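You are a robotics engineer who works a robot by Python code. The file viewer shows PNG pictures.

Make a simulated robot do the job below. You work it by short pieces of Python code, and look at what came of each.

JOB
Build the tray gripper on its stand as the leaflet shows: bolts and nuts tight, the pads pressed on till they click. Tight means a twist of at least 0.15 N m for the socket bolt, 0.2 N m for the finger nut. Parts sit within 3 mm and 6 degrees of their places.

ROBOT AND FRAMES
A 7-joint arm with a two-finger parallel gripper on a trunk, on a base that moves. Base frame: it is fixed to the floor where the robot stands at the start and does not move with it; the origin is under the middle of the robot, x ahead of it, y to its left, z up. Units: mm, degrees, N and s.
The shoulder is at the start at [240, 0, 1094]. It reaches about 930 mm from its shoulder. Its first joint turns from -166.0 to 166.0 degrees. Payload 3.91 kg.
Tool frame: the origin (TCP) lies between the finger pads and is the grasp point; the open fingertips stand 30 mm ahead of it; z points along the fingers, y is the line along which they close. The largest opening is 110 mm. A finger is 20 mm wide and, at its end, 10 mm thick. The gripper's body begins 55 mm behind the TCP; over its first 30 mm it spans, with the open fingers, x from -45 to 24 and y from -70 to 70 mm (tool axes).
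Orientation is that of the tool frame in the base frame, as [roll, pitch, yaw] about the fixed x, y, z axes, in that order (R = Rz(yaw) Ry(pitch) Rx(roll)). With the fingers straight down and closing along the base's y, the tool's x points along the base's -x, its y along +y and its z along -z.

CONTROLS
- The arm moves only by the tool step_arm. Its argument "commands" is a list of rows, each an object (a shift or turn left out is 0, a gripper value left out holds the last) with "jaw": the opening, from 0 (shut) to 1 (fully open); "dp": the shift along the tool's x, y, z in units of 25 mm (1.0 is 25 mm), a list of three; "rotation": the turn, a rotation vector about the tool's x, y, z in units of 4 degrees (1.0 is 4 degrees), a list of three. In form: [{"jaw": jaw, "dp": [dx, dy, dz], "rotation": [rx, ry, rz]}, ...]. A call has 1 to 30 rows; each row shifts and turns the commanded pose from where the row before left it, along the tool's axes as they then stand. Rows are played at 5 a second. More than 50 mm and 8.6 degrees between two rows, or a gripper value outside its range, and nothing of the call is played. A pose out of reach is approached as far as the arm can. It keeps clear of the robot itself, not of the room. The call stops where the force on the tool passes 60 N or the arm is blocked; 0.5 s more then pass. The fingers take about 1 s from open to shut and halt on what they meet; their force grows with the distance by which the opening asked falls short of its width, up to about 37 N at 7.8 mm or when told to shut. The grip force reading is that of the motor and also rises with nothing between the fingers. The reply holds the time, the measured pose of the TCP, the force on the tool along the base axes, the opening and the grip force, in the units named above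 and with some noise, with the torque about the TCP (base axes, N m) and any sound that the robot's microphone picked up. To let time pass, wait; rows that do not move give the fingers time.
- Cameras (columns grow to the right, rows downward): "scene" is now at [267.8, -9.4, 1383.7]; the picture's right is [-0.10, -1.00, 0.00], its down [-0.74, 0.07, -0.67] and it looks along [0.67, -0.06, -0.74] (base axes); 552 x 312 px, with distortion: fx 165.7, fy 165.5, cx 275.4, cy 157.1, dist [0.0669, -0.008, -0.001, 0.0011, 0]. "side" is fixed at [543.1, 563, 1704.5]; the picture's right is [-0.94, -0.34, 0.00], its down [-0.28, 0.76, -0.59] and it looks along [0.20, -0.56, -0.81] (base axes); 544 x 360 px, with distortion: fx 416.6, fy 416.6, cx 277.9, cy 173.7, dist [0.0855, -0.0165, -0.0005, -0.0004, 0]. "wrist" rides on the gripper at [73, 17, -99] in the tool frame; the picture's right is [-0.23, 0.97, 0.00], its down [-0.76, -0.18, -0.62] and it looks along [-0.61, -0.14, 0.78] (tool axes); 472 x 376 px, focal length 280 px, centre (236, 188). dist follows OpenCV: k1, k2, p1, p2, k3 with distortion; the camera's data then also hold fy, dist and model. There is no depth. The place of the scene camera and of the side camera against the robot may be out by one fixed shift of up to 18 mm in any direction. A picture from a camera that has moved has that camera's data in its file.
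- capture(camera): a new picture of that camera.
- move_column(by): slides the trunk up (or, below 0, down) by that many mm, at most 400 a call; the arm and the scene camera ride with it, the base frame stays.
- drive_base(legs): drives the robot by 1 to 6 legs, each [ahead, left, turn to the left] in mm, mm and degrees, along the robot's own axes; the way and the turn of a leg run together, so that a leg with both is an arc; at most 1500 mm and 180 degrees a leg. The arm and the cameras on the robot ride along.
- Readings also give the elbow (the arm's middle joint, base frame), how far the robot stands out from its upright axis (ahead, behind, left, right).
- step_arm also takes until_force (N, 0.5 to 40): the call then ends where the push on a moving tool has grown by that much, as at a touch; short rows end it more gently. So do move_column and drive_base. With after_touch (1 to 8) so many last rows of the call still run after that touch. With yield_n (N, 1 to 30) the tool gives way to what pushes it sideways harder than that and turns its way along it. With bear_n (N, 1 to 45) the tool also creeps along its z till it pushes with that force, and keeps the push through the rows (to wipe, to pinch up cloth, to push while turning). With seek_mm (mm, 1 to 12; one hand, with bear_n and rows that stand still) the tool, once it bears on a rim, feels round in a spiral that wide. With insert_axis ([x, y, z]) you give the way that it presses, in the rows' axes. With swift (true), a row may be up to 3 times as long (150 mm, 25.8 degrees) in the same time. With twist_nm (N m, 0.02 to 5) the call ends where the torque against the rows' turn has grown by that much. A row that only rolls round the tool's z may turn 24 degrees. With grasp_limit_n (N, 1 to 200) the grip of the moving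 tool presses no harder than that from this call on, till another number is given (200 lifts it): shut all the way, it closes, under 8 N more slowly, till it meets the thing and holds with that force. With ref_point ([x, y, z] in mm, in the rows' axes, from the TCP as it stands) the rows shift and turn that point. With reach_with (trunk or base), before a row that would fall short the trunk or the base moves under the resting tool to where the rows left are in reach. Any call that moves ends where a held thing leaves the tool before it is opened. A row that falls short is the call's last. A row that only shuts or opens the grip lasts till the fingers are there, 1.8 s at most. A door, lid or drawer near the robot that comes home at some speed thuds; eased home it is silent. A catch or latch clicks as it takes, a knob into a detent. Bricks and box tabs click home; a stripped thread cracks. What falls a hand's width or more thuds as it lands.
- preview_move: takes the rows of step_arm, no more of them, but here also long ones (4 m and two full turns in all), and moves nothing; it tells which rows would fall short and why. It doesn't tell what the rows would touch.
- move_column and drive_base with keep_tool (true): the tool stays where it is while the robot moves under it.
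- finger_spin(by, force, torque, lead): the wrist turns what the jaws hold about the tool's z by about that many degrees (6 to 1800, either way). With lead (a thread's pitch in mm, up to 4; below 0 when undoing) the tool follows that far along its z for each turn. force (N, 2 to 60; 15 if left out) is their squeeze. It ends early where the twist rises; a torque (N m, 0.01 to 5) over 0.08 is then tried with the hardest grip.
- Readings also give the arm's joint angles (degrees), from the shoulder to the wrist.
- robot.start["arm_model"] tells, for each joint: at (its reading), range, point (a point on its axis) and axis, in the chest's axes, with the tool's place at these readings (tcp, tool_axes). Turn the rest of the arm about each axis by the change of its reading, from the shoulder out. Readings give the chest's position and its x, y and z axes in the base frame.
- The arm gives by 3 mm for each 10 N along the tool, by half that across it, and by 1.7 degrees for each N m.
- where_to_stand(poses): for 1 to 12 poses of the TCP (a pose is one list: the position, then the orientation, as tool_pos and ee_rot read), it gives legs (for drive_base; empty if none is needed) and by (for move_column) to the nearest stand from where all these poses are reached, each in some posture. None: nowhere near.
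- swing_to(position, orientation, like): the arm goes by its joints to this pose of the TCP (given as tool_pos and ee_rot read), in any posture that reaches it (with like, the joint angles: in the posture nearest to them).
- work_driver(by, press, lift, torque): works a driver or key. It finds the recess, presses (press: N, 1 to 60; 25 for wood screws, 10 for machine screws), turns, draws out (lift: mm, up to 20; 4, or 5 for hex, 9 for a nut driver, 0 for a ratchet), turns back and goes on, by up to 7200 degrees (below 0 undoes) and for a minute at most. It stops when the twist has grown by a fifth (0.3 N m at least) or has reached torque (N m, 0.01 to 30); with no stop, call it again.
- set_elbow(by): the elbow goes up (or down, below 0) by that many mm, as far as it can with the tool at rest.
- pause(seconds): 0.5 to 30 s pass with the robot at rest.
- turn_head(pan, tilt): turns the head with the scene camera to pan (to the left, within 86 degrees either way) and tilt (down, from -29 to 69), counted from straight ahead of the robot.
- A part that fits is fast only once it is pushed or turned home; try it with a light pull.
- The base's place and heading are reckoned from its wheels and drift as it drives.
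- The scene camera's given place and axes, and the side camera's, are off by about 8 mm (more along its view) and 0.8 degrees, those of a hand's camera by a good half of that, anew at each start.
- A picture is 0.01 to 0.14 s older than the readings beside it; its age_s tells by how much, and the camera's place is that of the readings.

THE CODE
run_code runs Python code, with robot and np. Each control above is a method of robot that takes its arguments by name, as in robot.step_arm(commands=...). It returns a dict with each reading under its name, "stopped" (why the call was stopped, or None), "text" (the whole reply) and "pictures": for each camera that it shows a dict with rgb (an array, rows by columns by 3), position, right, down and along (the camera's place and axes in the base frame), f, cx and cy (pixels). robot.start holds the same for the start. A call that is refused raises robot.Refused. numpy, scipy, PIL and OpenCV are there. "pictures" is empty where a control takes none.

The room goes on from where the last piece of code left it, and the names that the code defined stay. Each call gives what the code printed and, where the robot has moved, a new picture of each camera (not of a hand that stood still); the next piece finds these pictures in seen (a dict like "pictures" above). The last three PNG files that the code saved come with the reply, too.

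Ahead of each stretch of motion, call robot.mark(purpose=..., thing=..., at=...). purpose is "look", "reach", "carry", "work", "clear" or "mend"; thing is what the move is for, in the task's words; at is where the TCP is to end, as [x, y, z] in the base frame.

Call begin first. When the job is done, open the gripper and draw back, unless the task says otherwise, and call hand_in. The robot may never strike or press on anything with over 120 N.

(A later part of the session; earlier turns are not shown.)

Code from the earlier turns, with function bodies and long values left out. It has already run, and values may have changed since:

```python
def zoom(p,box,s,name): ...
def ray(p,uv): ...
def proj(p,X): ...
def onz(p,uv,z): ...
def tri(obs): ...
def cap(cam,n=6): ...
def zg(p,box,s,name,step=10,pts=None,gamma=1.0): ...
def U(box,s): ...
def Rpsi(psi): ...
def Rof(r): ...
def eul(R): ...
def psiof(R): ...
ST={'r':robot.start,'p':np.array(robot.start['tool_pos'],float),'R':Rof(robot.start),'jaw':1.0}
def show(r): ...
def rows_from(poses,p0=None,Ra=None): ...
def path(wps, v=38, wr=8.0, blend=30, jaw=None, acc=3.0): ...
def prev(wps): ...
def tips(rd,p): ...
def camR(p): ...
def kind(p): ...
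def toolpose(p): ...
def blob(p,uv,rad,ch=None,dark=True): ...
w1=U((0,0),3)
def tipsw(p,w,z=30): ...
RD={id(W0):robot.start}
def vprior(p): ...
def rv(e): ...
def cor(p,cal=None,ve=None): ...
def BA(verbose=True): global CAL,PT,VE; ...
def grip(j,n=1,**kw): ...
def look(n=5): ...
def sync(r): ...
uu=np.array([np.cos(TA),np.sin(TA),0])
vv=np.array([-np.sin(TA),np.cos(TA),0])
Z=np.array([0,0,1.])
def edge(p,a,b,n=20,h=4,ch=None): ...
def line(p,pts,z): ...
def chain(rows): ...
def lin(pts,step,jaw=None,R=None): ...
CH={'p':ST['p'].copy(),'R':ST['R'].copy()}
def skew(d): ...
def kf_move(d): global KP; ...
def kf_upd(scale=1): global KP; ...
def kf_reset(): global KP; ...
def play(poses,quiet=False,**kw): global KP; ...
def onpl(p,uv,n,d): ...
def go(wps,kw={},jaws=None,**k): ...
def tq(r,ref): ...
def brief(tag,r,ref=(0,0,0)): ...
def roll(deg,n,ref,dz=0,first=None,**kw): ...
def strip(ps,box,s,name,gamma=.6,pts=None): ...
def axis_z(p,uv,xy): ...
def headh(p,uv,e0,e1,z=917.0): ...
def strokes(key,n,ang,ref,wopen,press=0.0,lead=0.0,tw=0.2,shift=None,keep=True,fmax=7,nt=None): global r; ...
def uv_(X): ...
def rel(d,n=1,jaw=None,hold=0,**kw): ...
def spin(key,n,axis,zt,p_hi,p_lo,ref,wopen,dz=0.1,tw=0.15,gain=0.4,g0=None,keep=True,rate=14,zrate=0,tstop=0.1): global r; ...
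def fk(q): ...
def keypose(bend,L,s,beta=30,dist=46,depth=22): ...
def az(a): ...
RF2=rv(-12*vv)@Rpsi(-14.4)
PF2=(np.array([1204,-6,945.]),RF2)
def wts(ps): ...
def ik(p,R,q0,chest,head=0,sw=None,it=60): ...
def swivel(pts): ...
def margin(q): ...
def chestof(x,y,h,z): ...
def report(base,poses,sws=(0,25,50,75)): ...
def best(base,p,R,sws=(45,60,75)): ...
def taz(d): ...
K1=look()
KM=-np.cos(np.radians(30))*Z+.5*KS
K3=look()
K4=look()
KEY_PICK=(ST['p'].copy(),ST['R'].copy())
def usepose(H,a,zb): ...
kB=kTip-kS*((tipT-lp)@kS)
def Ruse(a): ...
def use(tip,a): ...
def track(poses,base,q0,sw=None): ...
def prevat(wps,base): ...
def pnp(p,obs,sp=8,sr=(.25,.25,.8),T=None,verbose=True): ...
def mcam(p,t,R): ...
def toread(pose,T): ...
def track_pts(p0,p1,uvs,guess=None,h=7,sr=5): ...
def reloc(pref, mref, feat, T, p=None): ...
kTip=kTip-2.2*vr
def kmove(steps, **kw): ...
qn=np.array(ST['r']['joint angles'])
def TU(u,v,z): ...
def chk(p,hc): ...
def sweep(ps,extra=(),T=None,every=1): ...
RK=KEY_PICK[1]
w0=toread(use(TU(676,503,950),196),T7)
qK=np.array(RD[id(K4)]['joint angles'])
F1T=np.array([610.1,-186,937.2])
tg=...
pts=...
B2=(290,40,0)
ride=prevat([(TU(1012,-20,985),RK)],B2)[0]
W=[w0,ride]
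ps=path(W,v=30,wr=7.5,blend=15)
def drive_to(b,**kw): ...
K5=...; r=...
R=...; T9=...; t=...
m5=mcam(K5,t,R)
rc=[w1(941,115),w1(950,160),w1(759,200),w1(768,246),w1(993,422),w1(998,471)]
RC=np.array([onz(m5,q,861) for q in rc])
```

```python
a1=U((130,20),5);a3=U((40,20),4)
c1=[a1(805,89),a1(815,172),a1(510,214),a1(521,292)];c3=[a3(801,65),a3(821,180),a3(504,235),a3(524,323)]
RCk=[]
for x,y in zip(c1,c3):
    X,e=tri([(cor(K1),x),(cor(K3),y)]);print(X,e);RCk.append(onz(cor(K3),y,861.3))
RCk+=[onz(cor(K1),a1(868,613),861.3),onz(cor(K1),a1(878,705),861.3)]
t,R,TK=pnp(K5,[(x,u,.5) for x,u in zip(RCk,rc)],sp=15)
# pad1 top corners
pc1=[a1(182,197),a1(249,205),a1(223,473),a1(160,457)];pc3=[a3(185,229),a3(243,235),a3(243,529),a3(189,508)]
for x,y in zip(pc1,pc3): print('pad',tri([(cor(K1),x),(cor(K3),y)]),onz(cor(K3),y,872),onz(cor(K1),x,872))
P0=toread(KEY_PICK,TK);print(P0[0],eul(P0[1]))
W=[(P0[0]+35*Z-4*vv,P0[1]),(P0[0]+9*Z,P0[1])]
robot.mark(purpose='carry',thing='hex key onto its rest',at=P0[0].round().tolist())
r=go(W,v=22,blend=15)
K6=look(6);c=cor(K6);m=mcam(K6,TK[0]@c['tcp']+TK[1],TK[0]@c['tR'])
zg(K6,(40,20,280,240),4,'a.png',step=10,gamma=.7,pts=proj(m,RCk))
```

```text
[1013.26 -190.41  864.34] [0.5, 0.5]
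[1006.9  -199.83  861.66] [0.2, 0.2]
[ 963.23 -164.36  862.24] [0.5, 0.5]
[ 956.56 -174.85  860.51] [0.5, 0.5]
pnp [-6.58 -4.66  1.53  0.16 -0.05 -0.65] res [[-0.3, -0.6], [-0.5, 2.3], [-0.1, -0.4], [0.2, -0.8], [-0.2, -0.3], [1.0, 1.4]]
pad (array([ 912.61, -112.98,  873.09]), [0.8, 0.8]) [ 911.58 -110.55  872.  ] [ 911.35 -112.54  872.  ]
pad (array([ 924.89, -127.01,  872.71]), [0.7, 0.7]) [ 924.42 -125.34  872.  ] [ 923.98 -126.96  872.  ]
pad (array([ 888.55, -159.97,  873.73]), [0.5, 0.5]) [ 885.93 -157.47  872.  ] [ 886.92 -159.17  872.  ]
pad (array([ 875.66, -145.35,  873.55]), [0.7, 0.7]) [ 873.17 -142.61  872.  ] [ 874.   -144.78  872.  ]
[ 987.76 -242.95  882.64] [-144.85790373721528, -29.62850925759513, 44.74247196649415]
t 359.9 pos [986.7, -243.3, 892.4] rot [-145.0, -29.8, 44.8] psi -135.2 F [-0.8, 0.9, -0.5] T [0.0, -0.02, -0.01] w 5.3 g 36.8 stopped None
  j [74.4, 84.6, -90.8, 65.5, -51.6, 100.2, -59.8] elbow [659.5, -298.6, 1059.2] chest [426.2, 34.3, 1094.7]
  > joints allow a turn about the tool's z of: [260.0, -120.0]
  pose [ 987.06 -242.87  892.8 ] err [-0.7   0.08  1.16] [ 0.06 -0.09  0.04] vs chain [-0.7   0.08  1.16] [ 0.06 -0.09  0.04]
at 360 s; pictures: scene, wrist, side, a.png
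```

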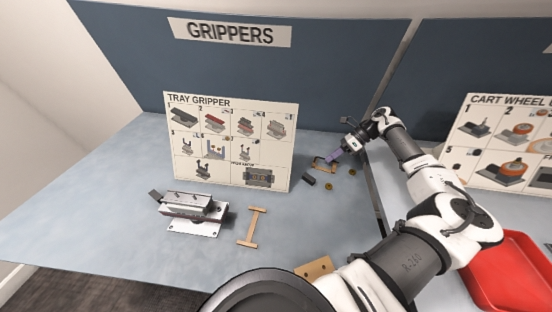

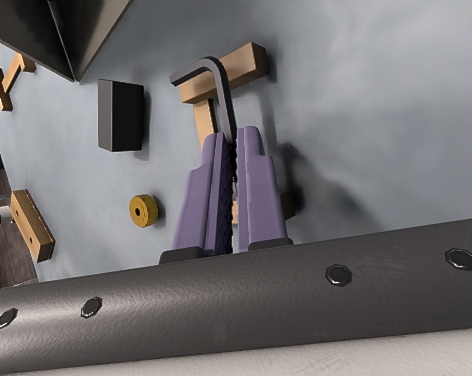

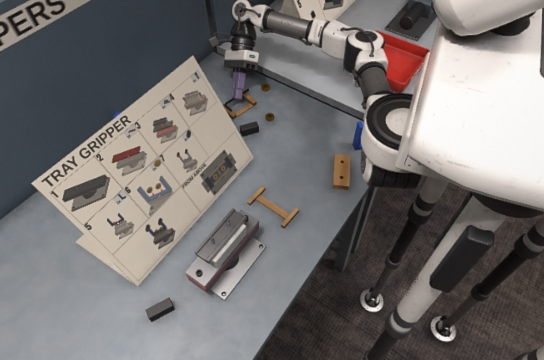

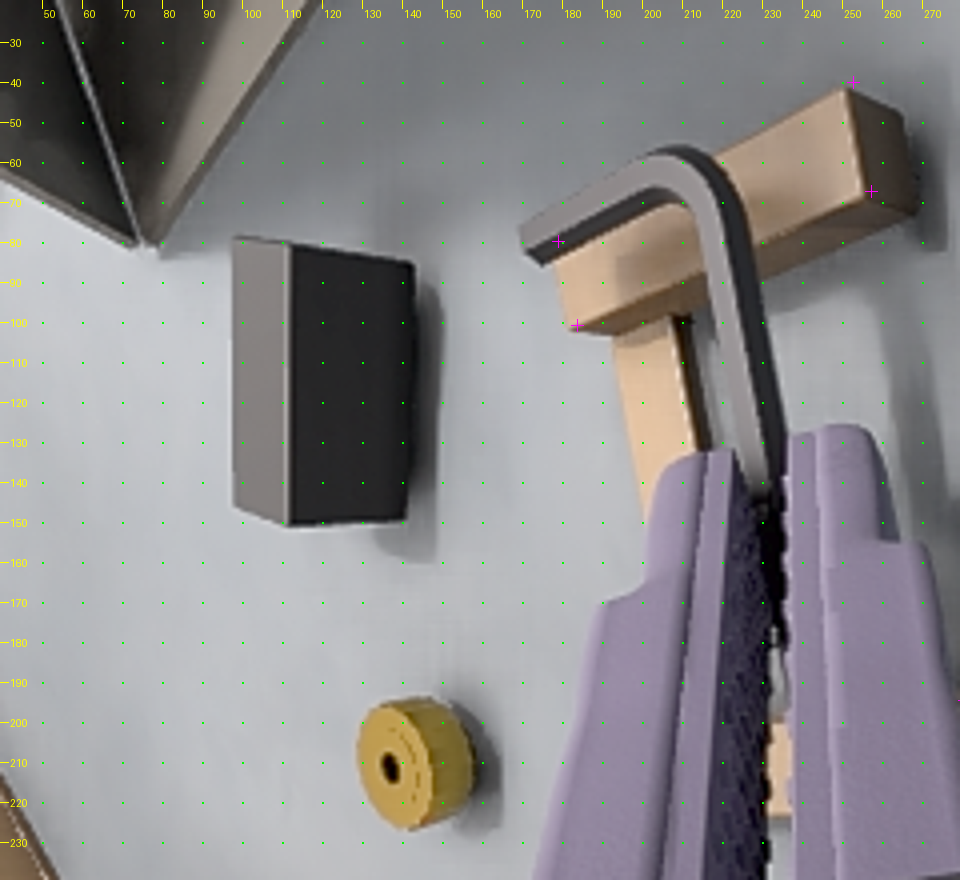

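```python
c6=[a3(846,88),a3(863,197),None,a3(570,329)]
t,R,TK=pnp(K6,[(RCk[i],c6[i],.4) for i in (0,1,3)]+[(onz(cor(K3),a3(243,529),872),a3(290,525),.5),(onz(cor(K3),a3(351,778),862),a3(390,767),.5)],sp=3,T=TK)
d=KEY_PICK[0]-t;print(d)
d=TK[0].T@d
r=play(lin([ST['p']+[d[0],d[1],d[2]+3]],2.5)+[(ST['p']+d+(3-.8*i)*Z,ST['R'],None) for i in range(1,7)],until_force=2.5)
K7=look(4)
t,R,_=pnp(K7,[(RCk[i],u,.4) for i,u in zip((0,1),track_pts(K6,K7,c6[:2],proj(mcam(K7,TK[0]@cor(K7)['tcp']+TK[1],TK[0]@cor(K7)['tR']),RCk[:2])))],sp=1,T=TK);print(t-KEY_PICK[0])
strip([K4,K7],(140,20,320,250),3,'a.png')
```

```text
pnp [ 1.07  0.03 -0.83  0.01 -0.1   0.2 ] res [[-0.2, 0.0], [0.1, -0.0], [0.0, -0.0], [-0.1, 0.0], [0.2, -0.1]]
[-0.37 -0.09 -9.33]
t 361.6 pos [986.1, -242.0, 884.1] rot [-145.0, -29.8, 44.8] psi -135.2 F [0.7, 0.2, -0.3] T [-0.05, 0.06, 0.0] w 5.3 g 37.1 stopped stopped in row 6: the force on the tool changed by as much as was asked; the commanded pose now lies on the row's line, as far along as the tool got
  j [74.3, 83.9, -91.2, 65.3, -52.2, 99.8, -60.2] elbow [662.9, -299.7, 1057.6] chest [426.1, 34.3, 1094.7]
  > joints allow a turn about the tool's z of: [260.0, -120.0]
  > stopped in row 6: the force on the tool changed by as much as was asked; the commanded pose now lies on the row's line, as far along as the tool got
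  pose [ 987.08 -242.32  884.5 ] err [0.41 0.66 2.82] [ 0.   -0.   -0.03] vs chain [0.06 0.68 3.39] [ 0.03 -0.06 -0.02]
pnp [ 0.13  0.05 -0.34 -0.01  0.01  0.12] res [[-0.0, 0.2], [0.0, -0.2]]
[0.54 0.71 0.68]
at 362 s; pictures: scene, wrist, side, a.png
```

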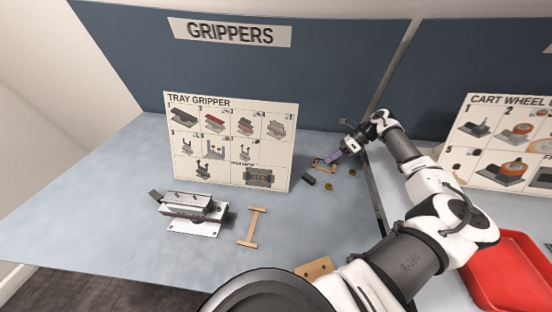

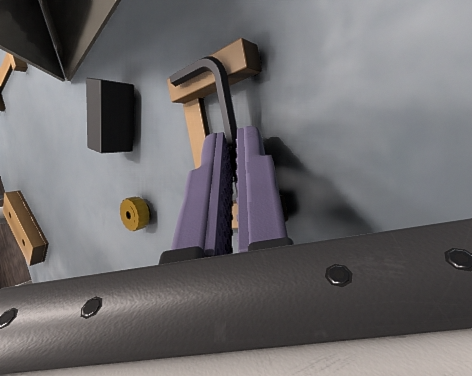

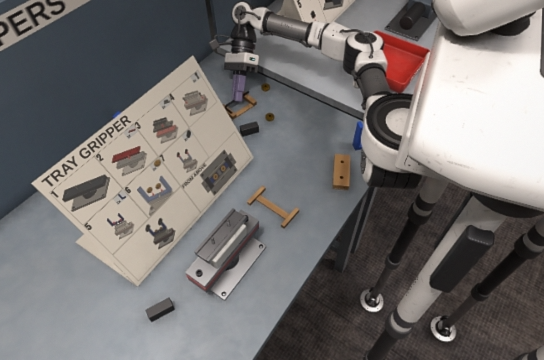

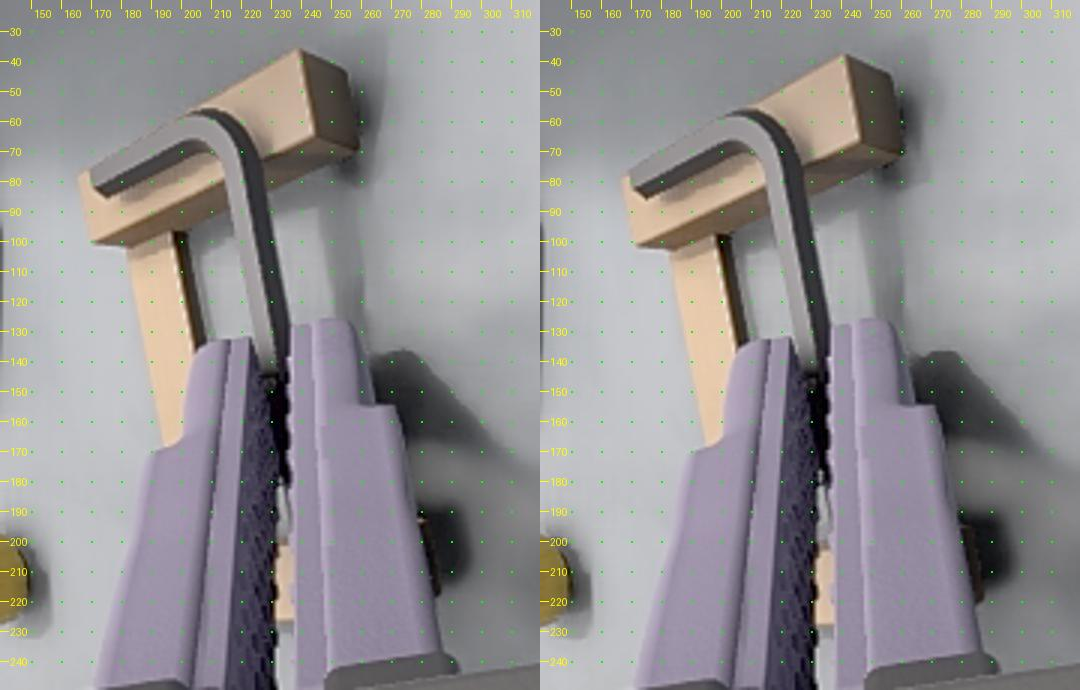

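```python
robot.mark(purpose='clear',thing='hex key',at=(ST['p']-30*KM+70*Z).round().tolist())
kf_reset()
r=play([(ST['p'],ST['R'],13/110)]+[(ST['p']-s*KM,ST['R'],13/110) for s in (3,9,18,30)])
r=robot.move_column(by=66);sync(r);kf_reset();show(r)
K8=look(6);zg(K8,None,2,'a.png',step=20,gamma=.7)
CS8=cap('scene',8);zg(CS8,(130,0,420,250),4,'b.png',step=10,gamma=.7)
SD8=cap('side',8);zg(SD8,(0,0,300,200),4,'c.png',step=10,gamma=.7)
```

```text
t 363.3 pos [999.5, -249.4, 909.9] rot [-145.0, -29.8, 44.8] psi -135.2 F [1.1, -0.4, 0.1] T [0.03, 0.0, 0.01] w 13.4 g 0.1 stopped None
  j [71.8, 85.8, -89.8, 61.0, -51.0, 102.4, -60.4] elbow [675.5, -291.7, 1068.4] chest [426.1, 34.3, 1094.7]
  > joints allow a turn about the tool's z of: [260.0, -110.0]
  pose [ 999.72 -249.52  909.4 ] err [-0.79 -0.51 -1.08] [ 0.01 -0.04 -0.03] vs chain [-0.79 -0.51 -1.08] [ 0.01 -0.04 -0.03]
t 364.6 pos [999.0, -250.0, 974.4] rot [-145.0, -29.8, 44.7] psi -135.3 F [0.9, -0.2, -0.4] T [-0.01, -0.01, -0.04] w 13.4 g 0.1 stopped None
  j [71.8, 86.0, -90.1, 60.9, -50.7, 102.2, -60.6] elbow [675.5, -294.2, 1132.8] chest [425.6, 33.0, 1160.3]
at 365 s; pictures: scene, wrist, side, a.png, b.png, c.png
```

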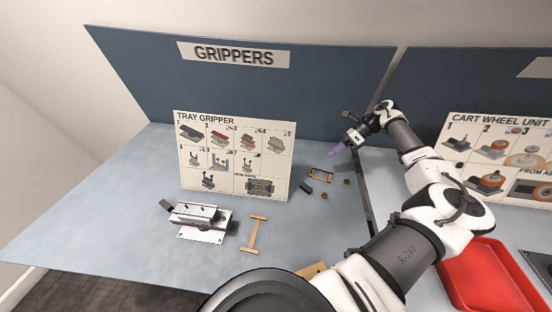

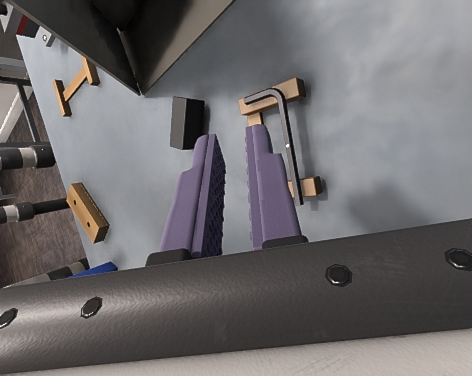

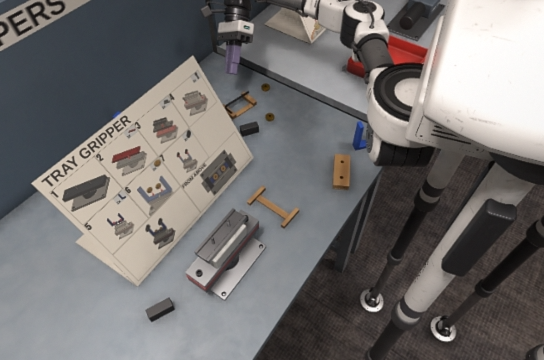

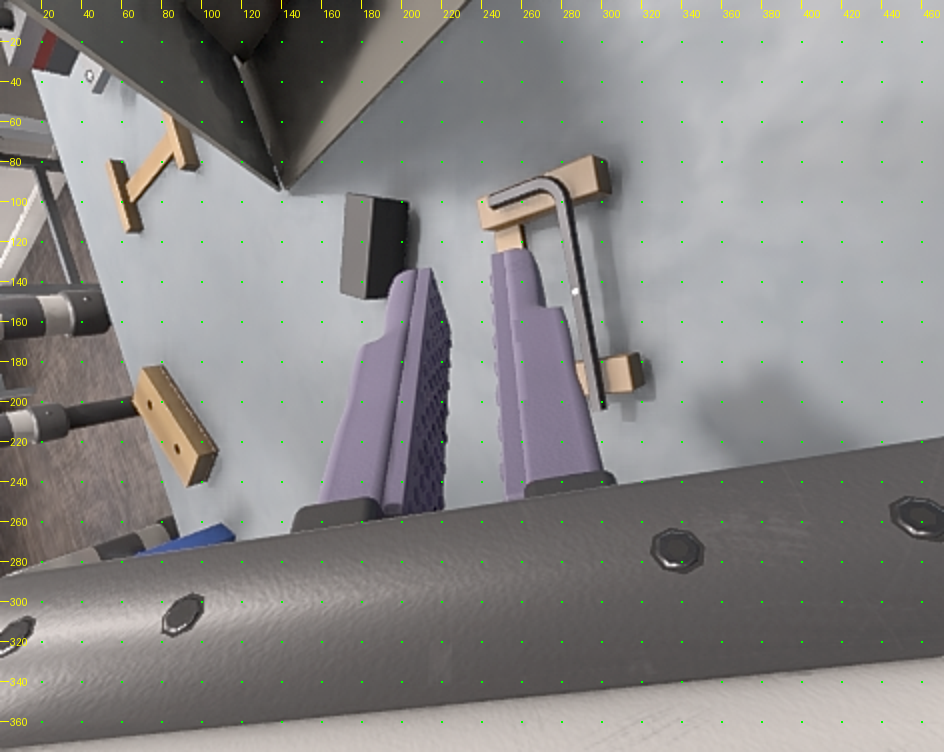

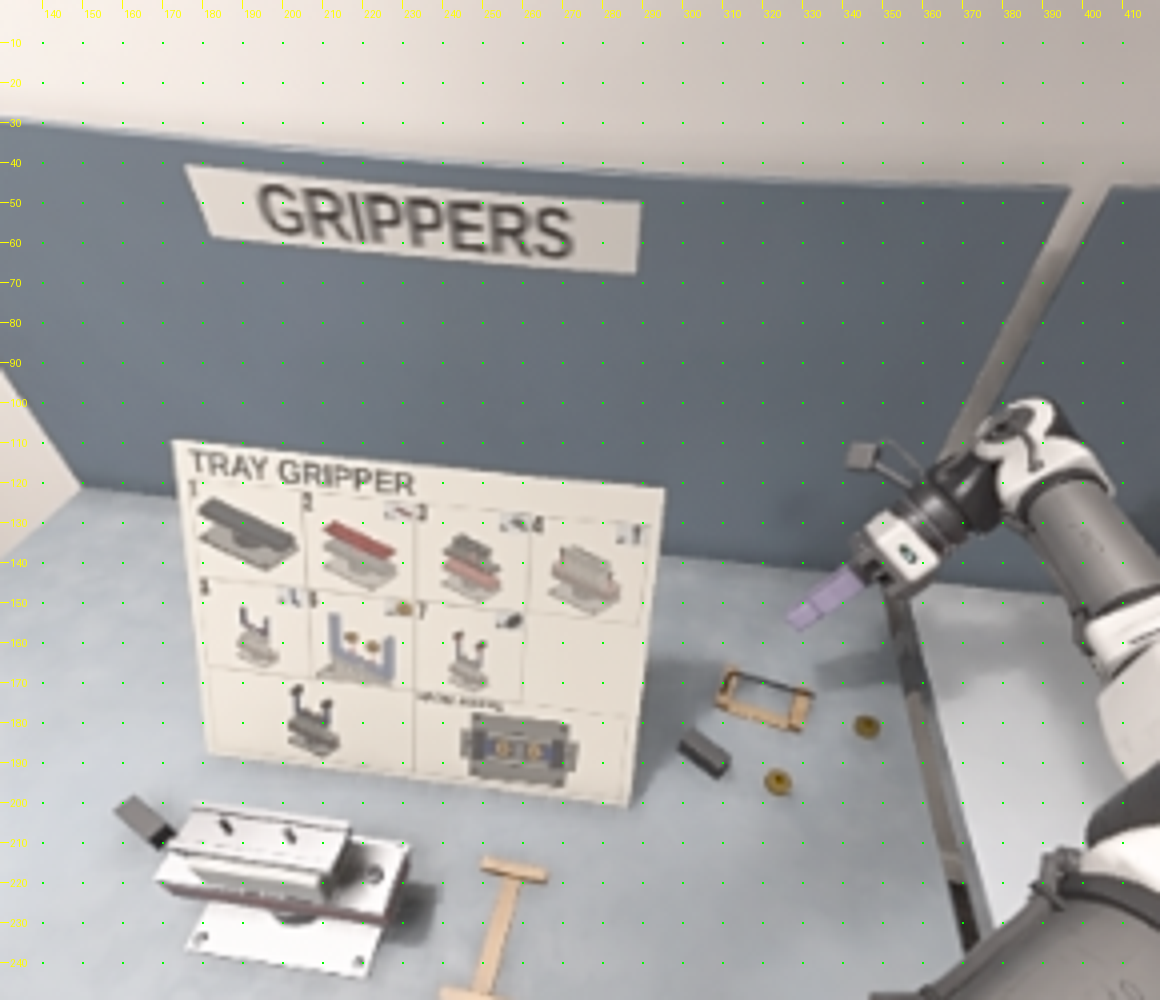

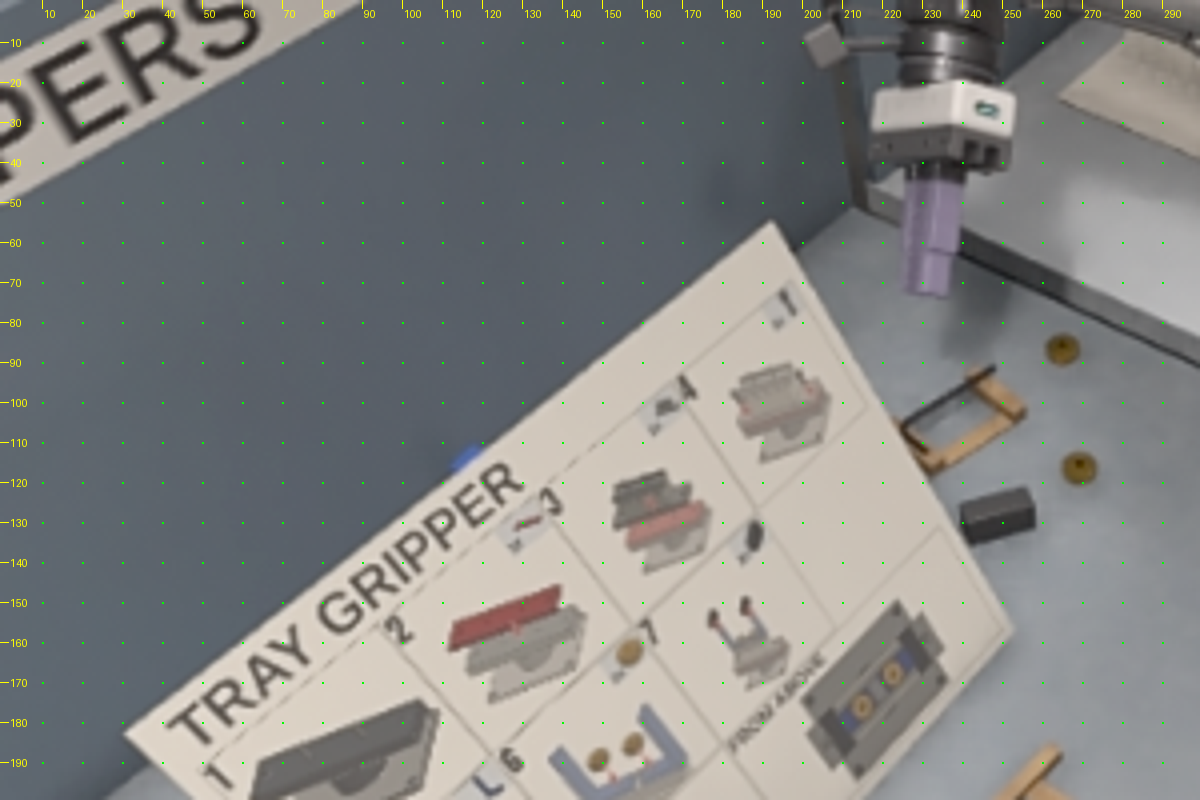

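```python
def tcam(p,T):
    q=dict(cor(p));q['position']=T[0]@q['position']+T[1]
    for k in ('right','down','along'): q[k]=T[0]@q[k]
    if 'tcp' in q: q['tcp']=T[0]@q['tcp']+T[1];q['tR']=T[0]@q['tR']
    return q
sb=U((130,0),4);sc_=U((0,0),4);cS=tcam(CS8,T9);cD=cor(SD8)
for a,b in [((665,489),(772,219)),((172,440),(124,733)),((628,808),(1015,630))]:
    X,e=tri([(cS,sb(*a)),(cD,sc_(*b))]);print(uv_(X),e)
print('wall',[uv_(onz(cS,sb(*q),847.5)).round(0) for q in [(82,488),(662,555),(830,569)]],[uv_(onz(cD,sc_(*q),847.5)).round(0) for q in [(795,250),(853,207),(110,795)]])
print('f2',[uv_(onz(cD,sc_(*q),937.2)).round(0) for q in [(452,461),(474,446),(466,459)]])
def segd(a,b,c,d):
    s=np.linspace(0,1,60)[:,None];A=a+s*(b-a);B=c+s*(d-c);D=np.linalg.norm(A[:,None]-B[None],axis=2);i,j=np.unravel_index(D.argmin(),D.shape);return D[i,j],s[i,0]*np.linalg.norm(b-a)
LT=[toread((TU(986,157,1116),np.eye(3)),T9)[0],toread((TU(986,400,1116),np.eye(3)),T9)[0]]
ch=np.array(ST['r']['chest position']);qn=np.array(ST['r']['joint angles']);print('sw now',swivel(fk(qn)[2])[0])
def Rf2(tilt,yaw=0,side=0): return rv(uu*side)@rv(-vv*tilt)@Rpsi(-14.4+yaw)
for tilt in (0,6,12):
    for sw in (30,45,60,75,90):
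        p,R=toread((TU(1167,294,947),Rf2(tilt)),T9)
        q,e,pts=ik(p,R,qn,ch,0.7,sw);print(tilt,sw,q.round(0),uv_(pts[3]).round(0),uv_(pts[5]).round(0),np.round(segd(pts[5],pts[3],*LT)))
```

```text
[ 990.26  159.06 1113.87] [0.9, 0.9]
[ 981.9   580.8  1112.78] [2.2, 2.2]
[841.41 154.87 848.01] [1.3, 1.3]
wall [array([1204.,  969.,  848.]), array([1214.,  152.,  848.]), array([1225.,  -67.,  848.])] [array([1219.,  -58.,  848.]), array([1216., -126.,  847.]), array([1216.,  566.,  848.])]
f2 [array([1174.,  302.,  937.]), array([1173.,  284.,  937.]), array([1168.,  295.,  937.])]
sw now 91.94986192058543
0 30 [  16.  110. -148.   48.  -32.   69. -156.] [ 849.  177. 1257.] [1172.  302. 1153.] [ 90. 172.]
0 45 [  21.  106. -133.   48.  -48.   72. -151.] [ 854.  153. 1239.] [1172.  302. 1153.] [ 82. 184.]
0 60 [  25.  101. -118.   48.  -62.   77. -147.] [ 857.  135. 1215.] [1172.  302. 1153.] [ 70. 190.]
0 75 [  27.   96. -104.   48.  -76.   83. -145.] [ 859.  124. 1187.] [1172.  302. 1153.] [ 55. 202.]
0 90 [  28.   89.  -90.   48.  -90.   89. -144.] [ 860.  120. 1157.] [1172.  302. 1153.] [ 38. 208.]
6 30 [  18.  114. -147.   58.  -37.   59. -151.] [ 842.  163. 1280.] [1150.  302. 1152.] [ 93. 147.]
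6 45 [  24.  109. -131.   58.  -53.   64. -145.] [ 848.  134. 1257.] [1150.  302. 1152.] [ 86. 159.]
6 60 [  29.  103. -117.   58.  -67.   71. -141.] [ 852.  112. 1228.] [1150.  302. 1152.] [ 73. 172.]
6 75 [  31.   97. -104.   58.  -81.   77. -139.] [ 855.   98. 1193.] [1150.  302. 1152.] [ 57. 184.]
6 90 [  32.   89.  -90.   58.  -94.   85. -139.] [ 855.   93. 1156.] [1150.  302. 1152.] [ 37. 196.]
12 30 [  20.  117. -146.   65.  -42.   51. -146.] [ 835.  153. 1297.] [1129.  302. 1149.] [ 91. 123.]
12 45 [  27.  112. -131.   65.  -59.   57. -139.] [ 842.  120. 1271.] [1129.  302. 1149.] [ 83. 135.]
12 60 [  32.  105. -116.   65.  -73.   64. -135.] [ 847.   94. 1237.] [1129.  302. 1149.] [ 72. 147.]
12 75 [  34.   97. -103.   65.  -86.   72. -134.] [ 850.   78. 1197.] [1129.  302. 1149.] [ 55. 166.]
12 90 [  35.   89.  -91.   65.  -99.   81. -134.] [ 850.   72. 1155.] [1129.  302. 1149.] [ 35. 178.]
at 365 s; pictures: none, as the robot has not moved
```

```python
HC=np.array([[x,y,z] for x in(-45,0,24) for y in(-65,0,65) for z in(-55,-110)]+[[x,y,z] for x in (60,102) for y in(-3,41) for z in(-85,-130)]+[[95,22,-165],[70,20,-185],[0,0,32],[0,25,32],[0,-25,32]]+[[55*np.cos(a),55*np.sin(a),-205] for a in np.arange(0,6.2,.785)],float)
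def clear_leaf(X):
    q=uv_(X);a=np.array([840,849]);b=np.array([988,1116]);P=np.array([q[0],q[2]]);s=np.clip((P-a)@(b-a)/((b-a)@(b-a)),0,1)
    return np.hypot(np.linalg.norm(P-a-s*(b-a)),max(0,156-q[1],q[1]-581))
def sweep2(ps,T,every=1,extra=np.zeros((0,3))):
    for p,R,*_ in ps[::every]+[ps[-1]]:
        p,R=T[0]@p+T[1],T[0]@R;X=p+np.r_[HC,extra]@R.T
        print(uv_(p).round(0),'leaf %.0f wall %.0f zmin %.0f'%(min(clear_leaf(x) for x in X),1216-(X@uu).max(),X[:,2].min()))
W=[toread((TU(1095,70,1065),Rf2(6,-35,10)),T9),toread((TU(1138,235,1062),Rf2(8)),T9)]
ST['p']=CH['p'].copy();ST['R']=CH['R'].copy()
ps=path(W,v=30,wr=7.5,blend=40);sweep2(ps,T9,2);prev(W)
for o in track(ps,(284.2,33.5,.7,1160),qn)[::4]: print(o[0].round(0),np.round(segd(o[2][5],o[2][3],*LT)))
m=mcam(K8,TU(1138,235,1062),Rf2(8));print(proj(m,[TU(1167,294,937),TU(1167,294,848),TU(1120,294,848),TU(1210,294,848)]))
```

```text
[1026.    0.  976.] leaf 154 wall 75 zmin 941
[1036.   10.  989.] leaf 141 wall 71 zmin 955
[1048.   22. 1004.] leaf 113 wall 63 zmin 971
[1059.   34. 1019.] leaf 90 wall 62 zmin 988
[1071.   46. 1034.] leaf 72 wall 54 zmin 1003
[1083.   58. 1049.] leaf 62 wall 53 zmin 1015
[1095.   76. 1062.] leaf 51 wall 51 zmin 1026
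[1109.  123. 1064.] leaf 32 wall 46 zmin 1029
[1123.  179. 1063.] leaf 33 wall 42 zmin 1029
[1136.  226. 1062.] leaf 39 wall 41 zmin 1030
[1138.  235. 1062.] leaf 40 wall 41 zmin 1030
every row is in reach
[ 71.  87. -90.  60. -52. 103. -63.] [283. 104.]
[ 67.  91. -88.  63. -60. 101. -81.] [245.  92.]
[ 66.  95. -86.  70. -69.  96. -99.] [218.  74.]
[  65.   98.  -84.   77.  -77.   89. -116.] [199.  61.]
[  52.  100.  -86.   74.  -83.   89. -130.] [147. 116.]
[[312.99  79.49]
 [293.07  37.99]
 [288.93 -18.66]
 [296.07  78.98]]
at 365 s; pictures: scene, wrist, side
```

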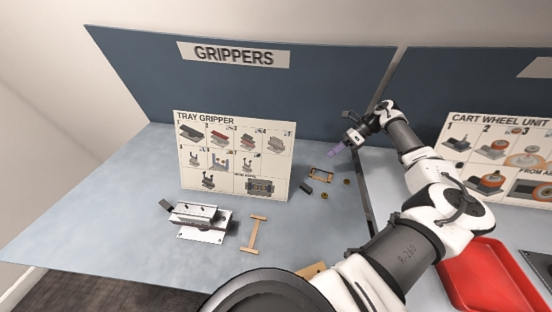

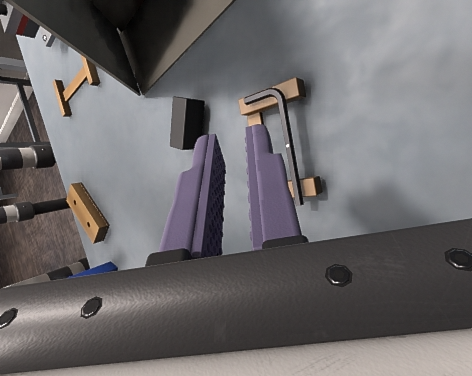

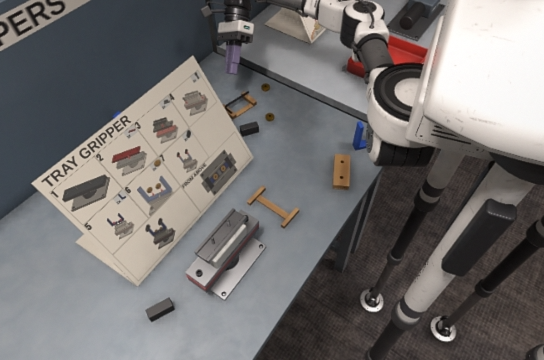

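```python
W=[toread((TU(1098,66,1068),Rf2(4,-35,10)),T9),toread((TU(1134,240,1060),Rf2(4)),T9)]
robot.mark(purpose='reach',thing='blue finger behind the leaflet',at=toread((TU(1167,294,947),Rf2(6)),T9)[0].round().tolist())
r=go(W,v=30,wr=7.5,blend=40,jaws=[(0.1,40/110)])
G1=look(6);m=tcam(G1,T9)
zg(G1,None,2,'a.png',step=20,gamma=.7,pts=proj(m,[TU(1167,294,937),TU(1167,294,848),TU(1216,200,848),TU(1216,350,848)]))
```

```text
t 369.1 pos [1164.9, -41.8, 1060.9] rot [179.9, 3.8, 165.8] psi -14.2 F [-0.8, -0.2, 0.8] T [-0.02, -0.01, -0.02] w 40.4 g 0.1 stopped None
  j [41.6, 99.9, -87.9, 67.5, -84.0, 92.8, -138.8] elbow [815.4, -171.3, 1223.9] chest [425.3, 33.1, 1160.4]
  > joints allow a turn about the tool's z of: [310.0, -30.0]
  pose [1164.46  -41.32 1060.09] err [-0.71  1.24 -1.07] [ 0.02  0.24 -0.11] vs chain [-0.71  1.24 -1.07] [ 0.02  0.24 -0.11]
at 369 s; pictures: scene, wrist, side, a.png
```

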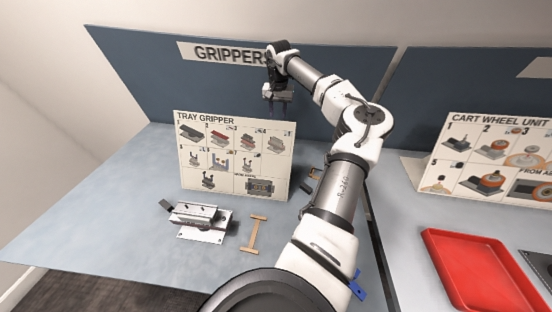

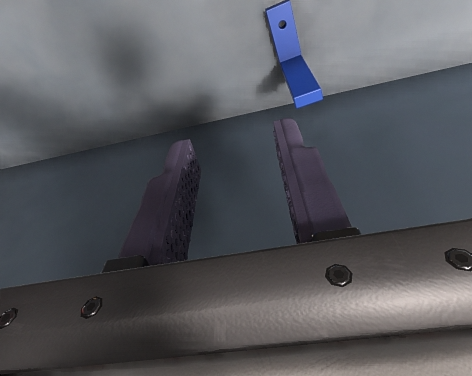

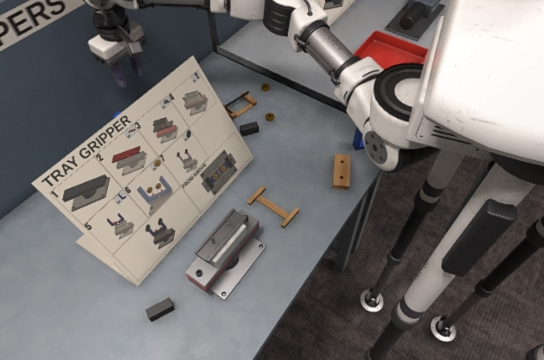

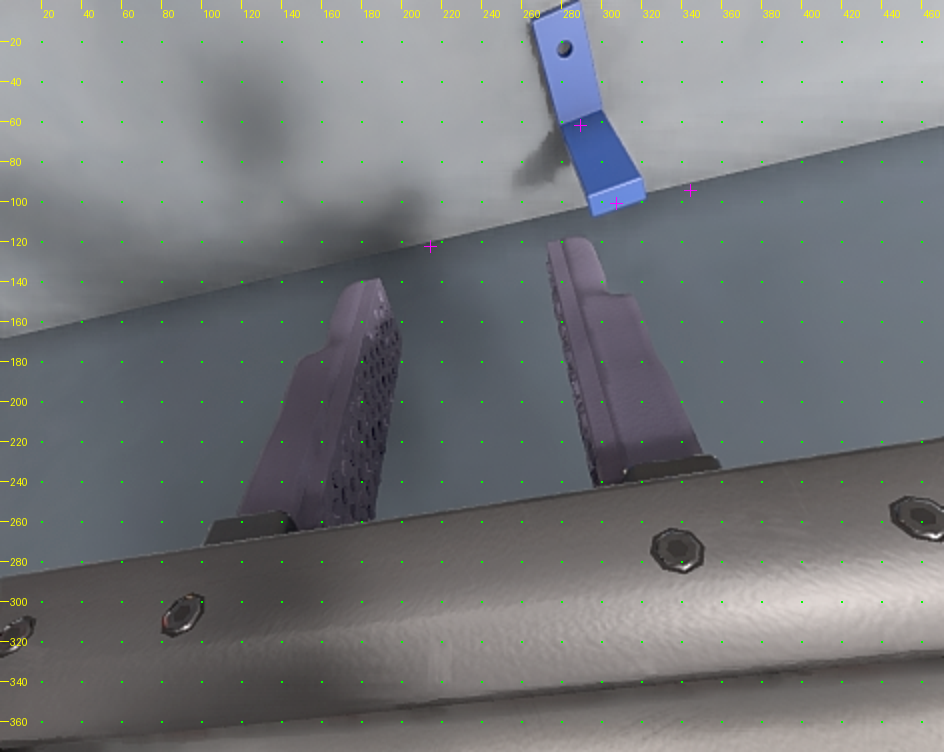

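```python
zg(G1,(250,0,340,115),9,'a.png',step=10,gamma=.8)
m=cor(G1)
hole=blob(G1,(281.5,23.5),6);print(hole,uv_(onz(m,hole,857)))
e1=edge(G1,(289,3),(299.5,52),h=3);print(line(m,e1,857))
e2=edge(G1,(266,13),(278.5,58),h=1.5);print(line(m,e2,857))
e3=edge(G1,(294.5,96),(317,87.5),h=2.5);print(line(m,e3,937.2))
e4=edge(G1,(297.5,106),(319.5,98),h=2.5);print(line(m,e4,937.2))
e5=edge(G1,(20,163),(270,107),h=3);l=line(m,e5,847.5);print(l,uv_(l[0]))
```

```text
(np.float64(282.24023707970974), np.float64(24.234060820916188)) [1133.77  298.53  857.  ]
(array([1180.74,   17.01,  857.  ]), np.float64(-6.081838836157987), np.float64(0.1184450615536186))
(array([1177.27,   -4.41,  857.  ]), np.float64(-6.326978303643544), np.float64(0.12332666125756969))
(array([1204.16,    3.07,  937.2 ]), np.float64(83.76065343590385), np.float64(0.15660485453867842))
(array([1213.64,    2.42,  937.2 ]), np.float64(83.46471985784243), np.float64(0.10158246271545318))
(array([1210.39, -190.72,  847.5 ]), np.float64(76.27924152092277), np.float64(0.02836277823358275)) [1219.8   116.28  847.5 ]
at 369 s; pictures: a.png
```

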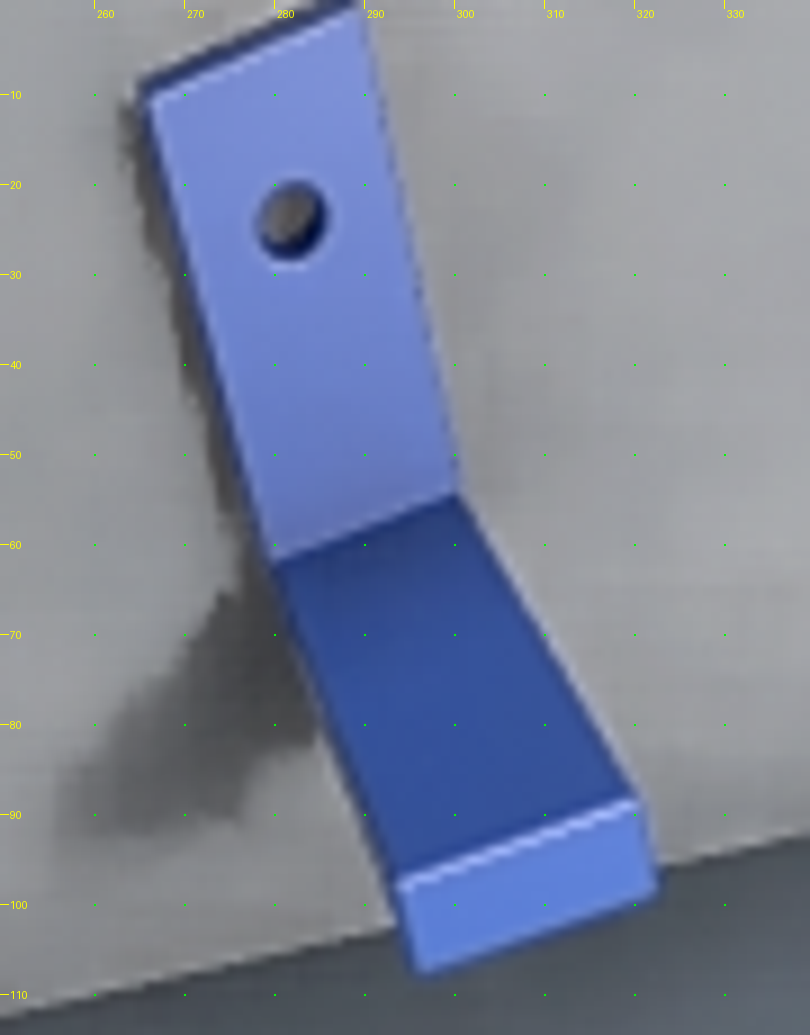

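```python
g1=U((250,0),9)
tc=np.array([onz(m,g1(*q),937.2) for q in [(396,884),(638,799),(660,890),(418,977)]]);print(tc,tc.mean(0))
H2=onz(m,g1(292,221),857);F2=tc.mean(0);print(H2,np.linalg.norm((H2-F2)[:2]),np.degrees(np.arctan2(*(F2-H2)[[1,0]])))
print('foot',[onz(m,g1(*q),857) for q in [(148,97),(362,10),(459,492),(276,562)]])
def Rt(psi,tilt): 
    R=Rpsi(psi);return R@rv([0,-tilt,0])
RG=Rt(-6.2,11);print(RG[:,2],RG[:,0])
fd=-np.array([np.cos(np.radians(-6.2)),np.sin(np.radians(-6.2)),0])
GP=F2-13*Z+1.5*fd-RG[:,2]*17;print('GP',GP)
I3=(np.eye(3),np.zeros(3))
sweep2([(GP+50*Z+4*fd,RG),(GP,RG)],I3)
r=robot.set_elbow(by=110);sync(r);kf_reset();show(r);qn=np.array(r['joint angles']);print('sw',swivel(fk(qn)[2])[0])
for o in track([(GP+50*Z+4*fd,RG),(GP,RG)],(284.2,33.5,.7,1160),qn): print(o[0].round(0),np.round(segd(o[2][5],o[2][3],*LT)))
```

```text
[[1203.29   -7.03  937.2 ]
 [1205.7    14.01  937.2 ]
 [1214.68   13.47  937.2 ]
 [1212.59   -8.2   937.2 ]] [1209.06    3.06  937.2 ]
[1172.13    7.    857.  ] 37.14270965738733 -6.0851279547150545
foot [array([1155.33,   -1.81,  857.  ]), array([1158.23,   19.56,  857.  ]), array([1205.15,   13.86,  857.  ]), array([1202.76,   -6.58,  857.  ])]
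[ 0.19 -0.02 -0.98] [-0.98  0.11 -0.19]
GP [1204.35    3.58  940.89]
[1162.  302.  991.] leaf 47 wall 12 zmin 959
[1166.  303.  941.] leaf 60 wall 8 zmin 909
[1166.  303.  941.] leaf 60 wall 8 zmin 909
t 370.4 pos [1165.0, -41.3, 1060.8] rot [179.8, 3.9, 165.8] psi -14.2 F [0.1, 0.6, 0.0] T [0.05, 0.01, 0.03] w 40.4 g 0.0 stopped None
  j [34.6, 121.8, -125.6, 67.6, -47.6, 71.7, -148.1] elbow [804.5, -117.9, 1334.7] chest [425.3, 33.4, 1160.6]
sw 44.467747008064784
[  29.  115. -128.   67.  -55.   60. -149.] [114. 116.]
[  28.  111. -131.   66.  -57.   57. -148.] [ 77. 135.]
at 370 s; pictures: scene, wrist, side
```

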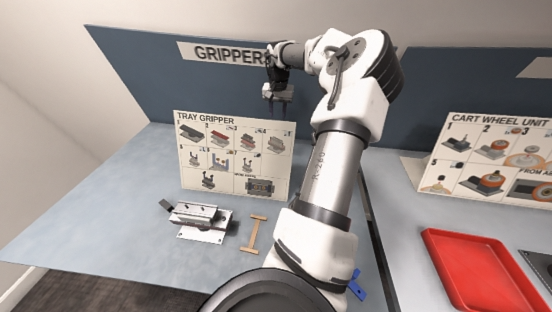

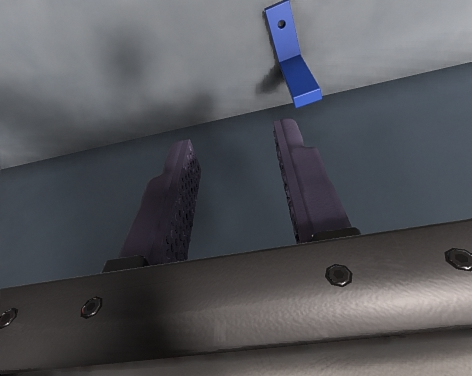

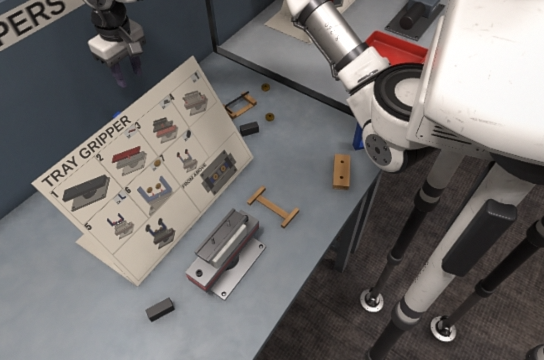

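```python
r=go([(GP-RG[:,2]*44,RG)],v=22)
G2=look(6);m2=cor(G2);qn=np.array(r['joint angles']);print('sw',swivel(fk(qn)[2])[0])
for o in track([(GP,RG)],(284.2,33.5,.7,r['chest position'][2]),qn): print(o[0].round(0),np.round(segd(o[2][5],o[2][3],*LT)))
zg(G2,(130,0,330,180),5,'a.png',step=10,gamma=.7,pts=proj(m2,list(tc)+[H2]))
zg(cap('side',4),(40,0,280,160),5,'b.png',step=20,gamma=.7)
```

```text
t 372.3 pos [1195.1, 3.5, 986.8] rot [-180.0, 10.8, 173.8] psi -6.2 F [-0.3, 0.3, 0.6] T [-0.05, 0.02, -0.01] w 40.4 g 0.0 stopped None
  j [34.4, 109.0, -114.7, 69.7, -69.4, 66.2, -143.5] elbow [831.0, -131.9, 1261.3] chest [425.3, 33.1, 1160.6]
  > joints allow a turn about the tool's z of: [320.0, -30.0]
  pose [1194.61    3.48  985.93] err [-1.39 -1.    1.85] [ 0.01  0.18 -0.02] vs chain [-1.39 -1.    1.85] [ 0.01  0.18 -0.02]
sw 59.29612882020487
[  32.  104. -117.   66.  -71.   64. -144.] [ 66. 147.]
at 372 s; pictures: scene, wrist, side, a.png, b.png
```

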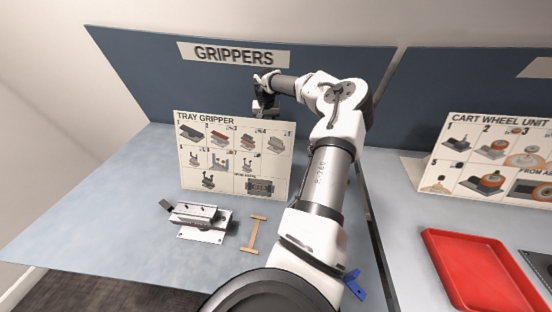

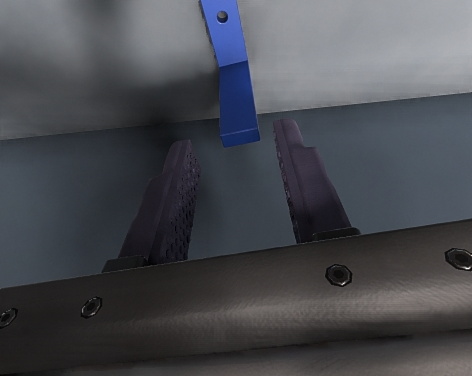

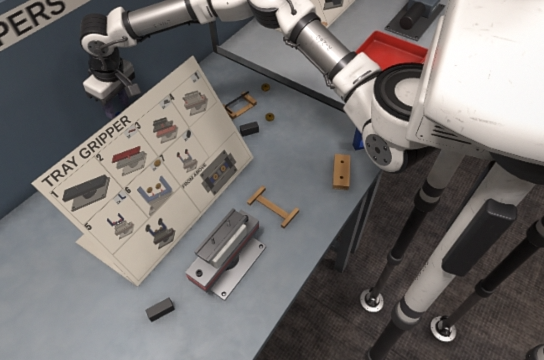

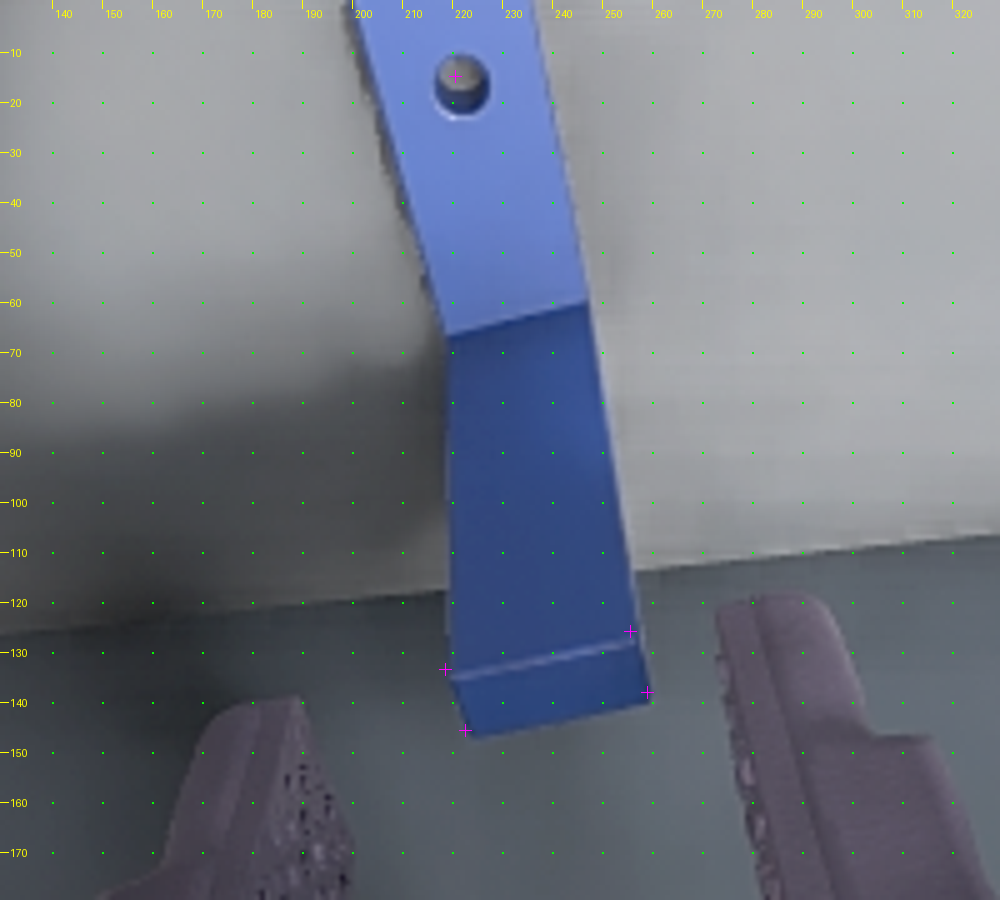

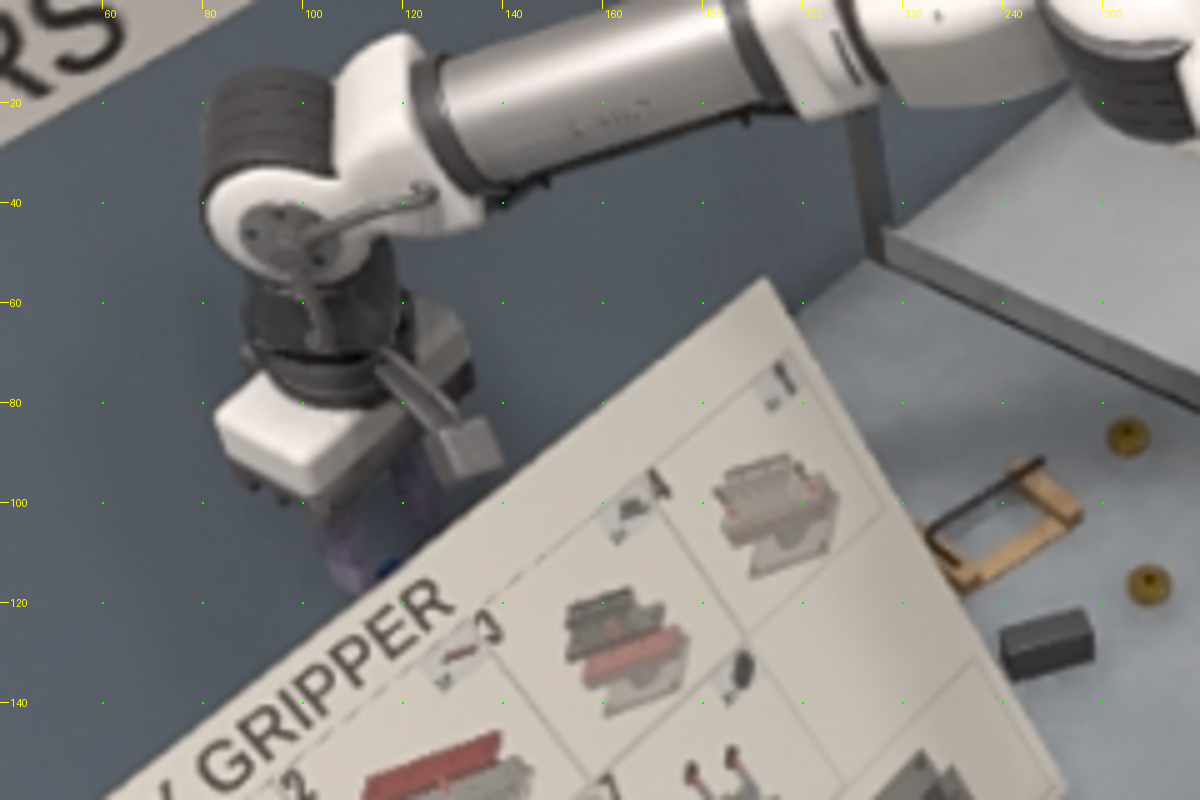

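```python
g2=U((130,0),5)
tc2=np.array([onz(m2,g2(*q),937.2) for q in [(450,679),(637,640),(652,703),(471,739)]]);F2=tc2.mean(0);H2=onz(m2,g2(462,86),857);print(F2,H2)
GP=F2-12*Z+1.5*fd-RG[:,2]*18
r=play(lin([GP],5,R=RG),until_force=4)
qn=np.array(r['joint angles']);print('sw',swivel(fk(qn)[2])[0])
if not r['stopped']:
    G3=look(6)
    r=grip(0,1)
    G4=look(6)
    strip([G3,G4],(150,0,330,260),3,'a.png')
zg(cap('side',4),(40,0,280,160),5,'b.png',step=20,gamma=.7)
```

```text
[1210.58    3.19  937.2 ] [1173.46    7.39  857.  ]
t 374.5 pos [1207.4, 4.7, 940.9] rot [-179.9, 11.3, 173.9] psi -6.1 F [-0.2, -0.3, 0.2] T [0.01, -0.02, -0.02] w 40.4 g 0.1 stopped None
  j [32.3, 104.5, -116.7, 66.4, -72.0, 63.3, -143.8] elbow [843.1, -125.0, 1238.0] chest [425.4, 33.2, 1160.6]
  > joints allow a turn about the tool's z of: [320.0, -30.0]
  pose [1206.82    4.13  940.66] err [ 1.15  0.41 -2.21] [-0.09 -0.3   0.04] vs chain [ 0.46 -0.09 -1.29] [-0.09 -0.22  0.02]
sw 59.92216512480799
t 375.5 pos [1207.3, 4.5, 941.0] rot [-179.9, 11.4, 173.9] psi -6.1 F [-1.0, 0.7, -0.4] T [0.0, 0.0, -0.02] w 21.3 g 36.9 stopped None
  j [32.3, 104.6, -116.7, 66.5, -72.0, 63.3, -143.8] elbow [843.1, -125.0, 1238.0] chest [425.4, 33.1, 1160.6]
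  > mean force: [0.04, 0.02, 0.1]
  > joints allow a turn about the tool's z of: [320.0, -30.0]
at 376 s; pictures: scene, wrist, side, a.png, b.png
```

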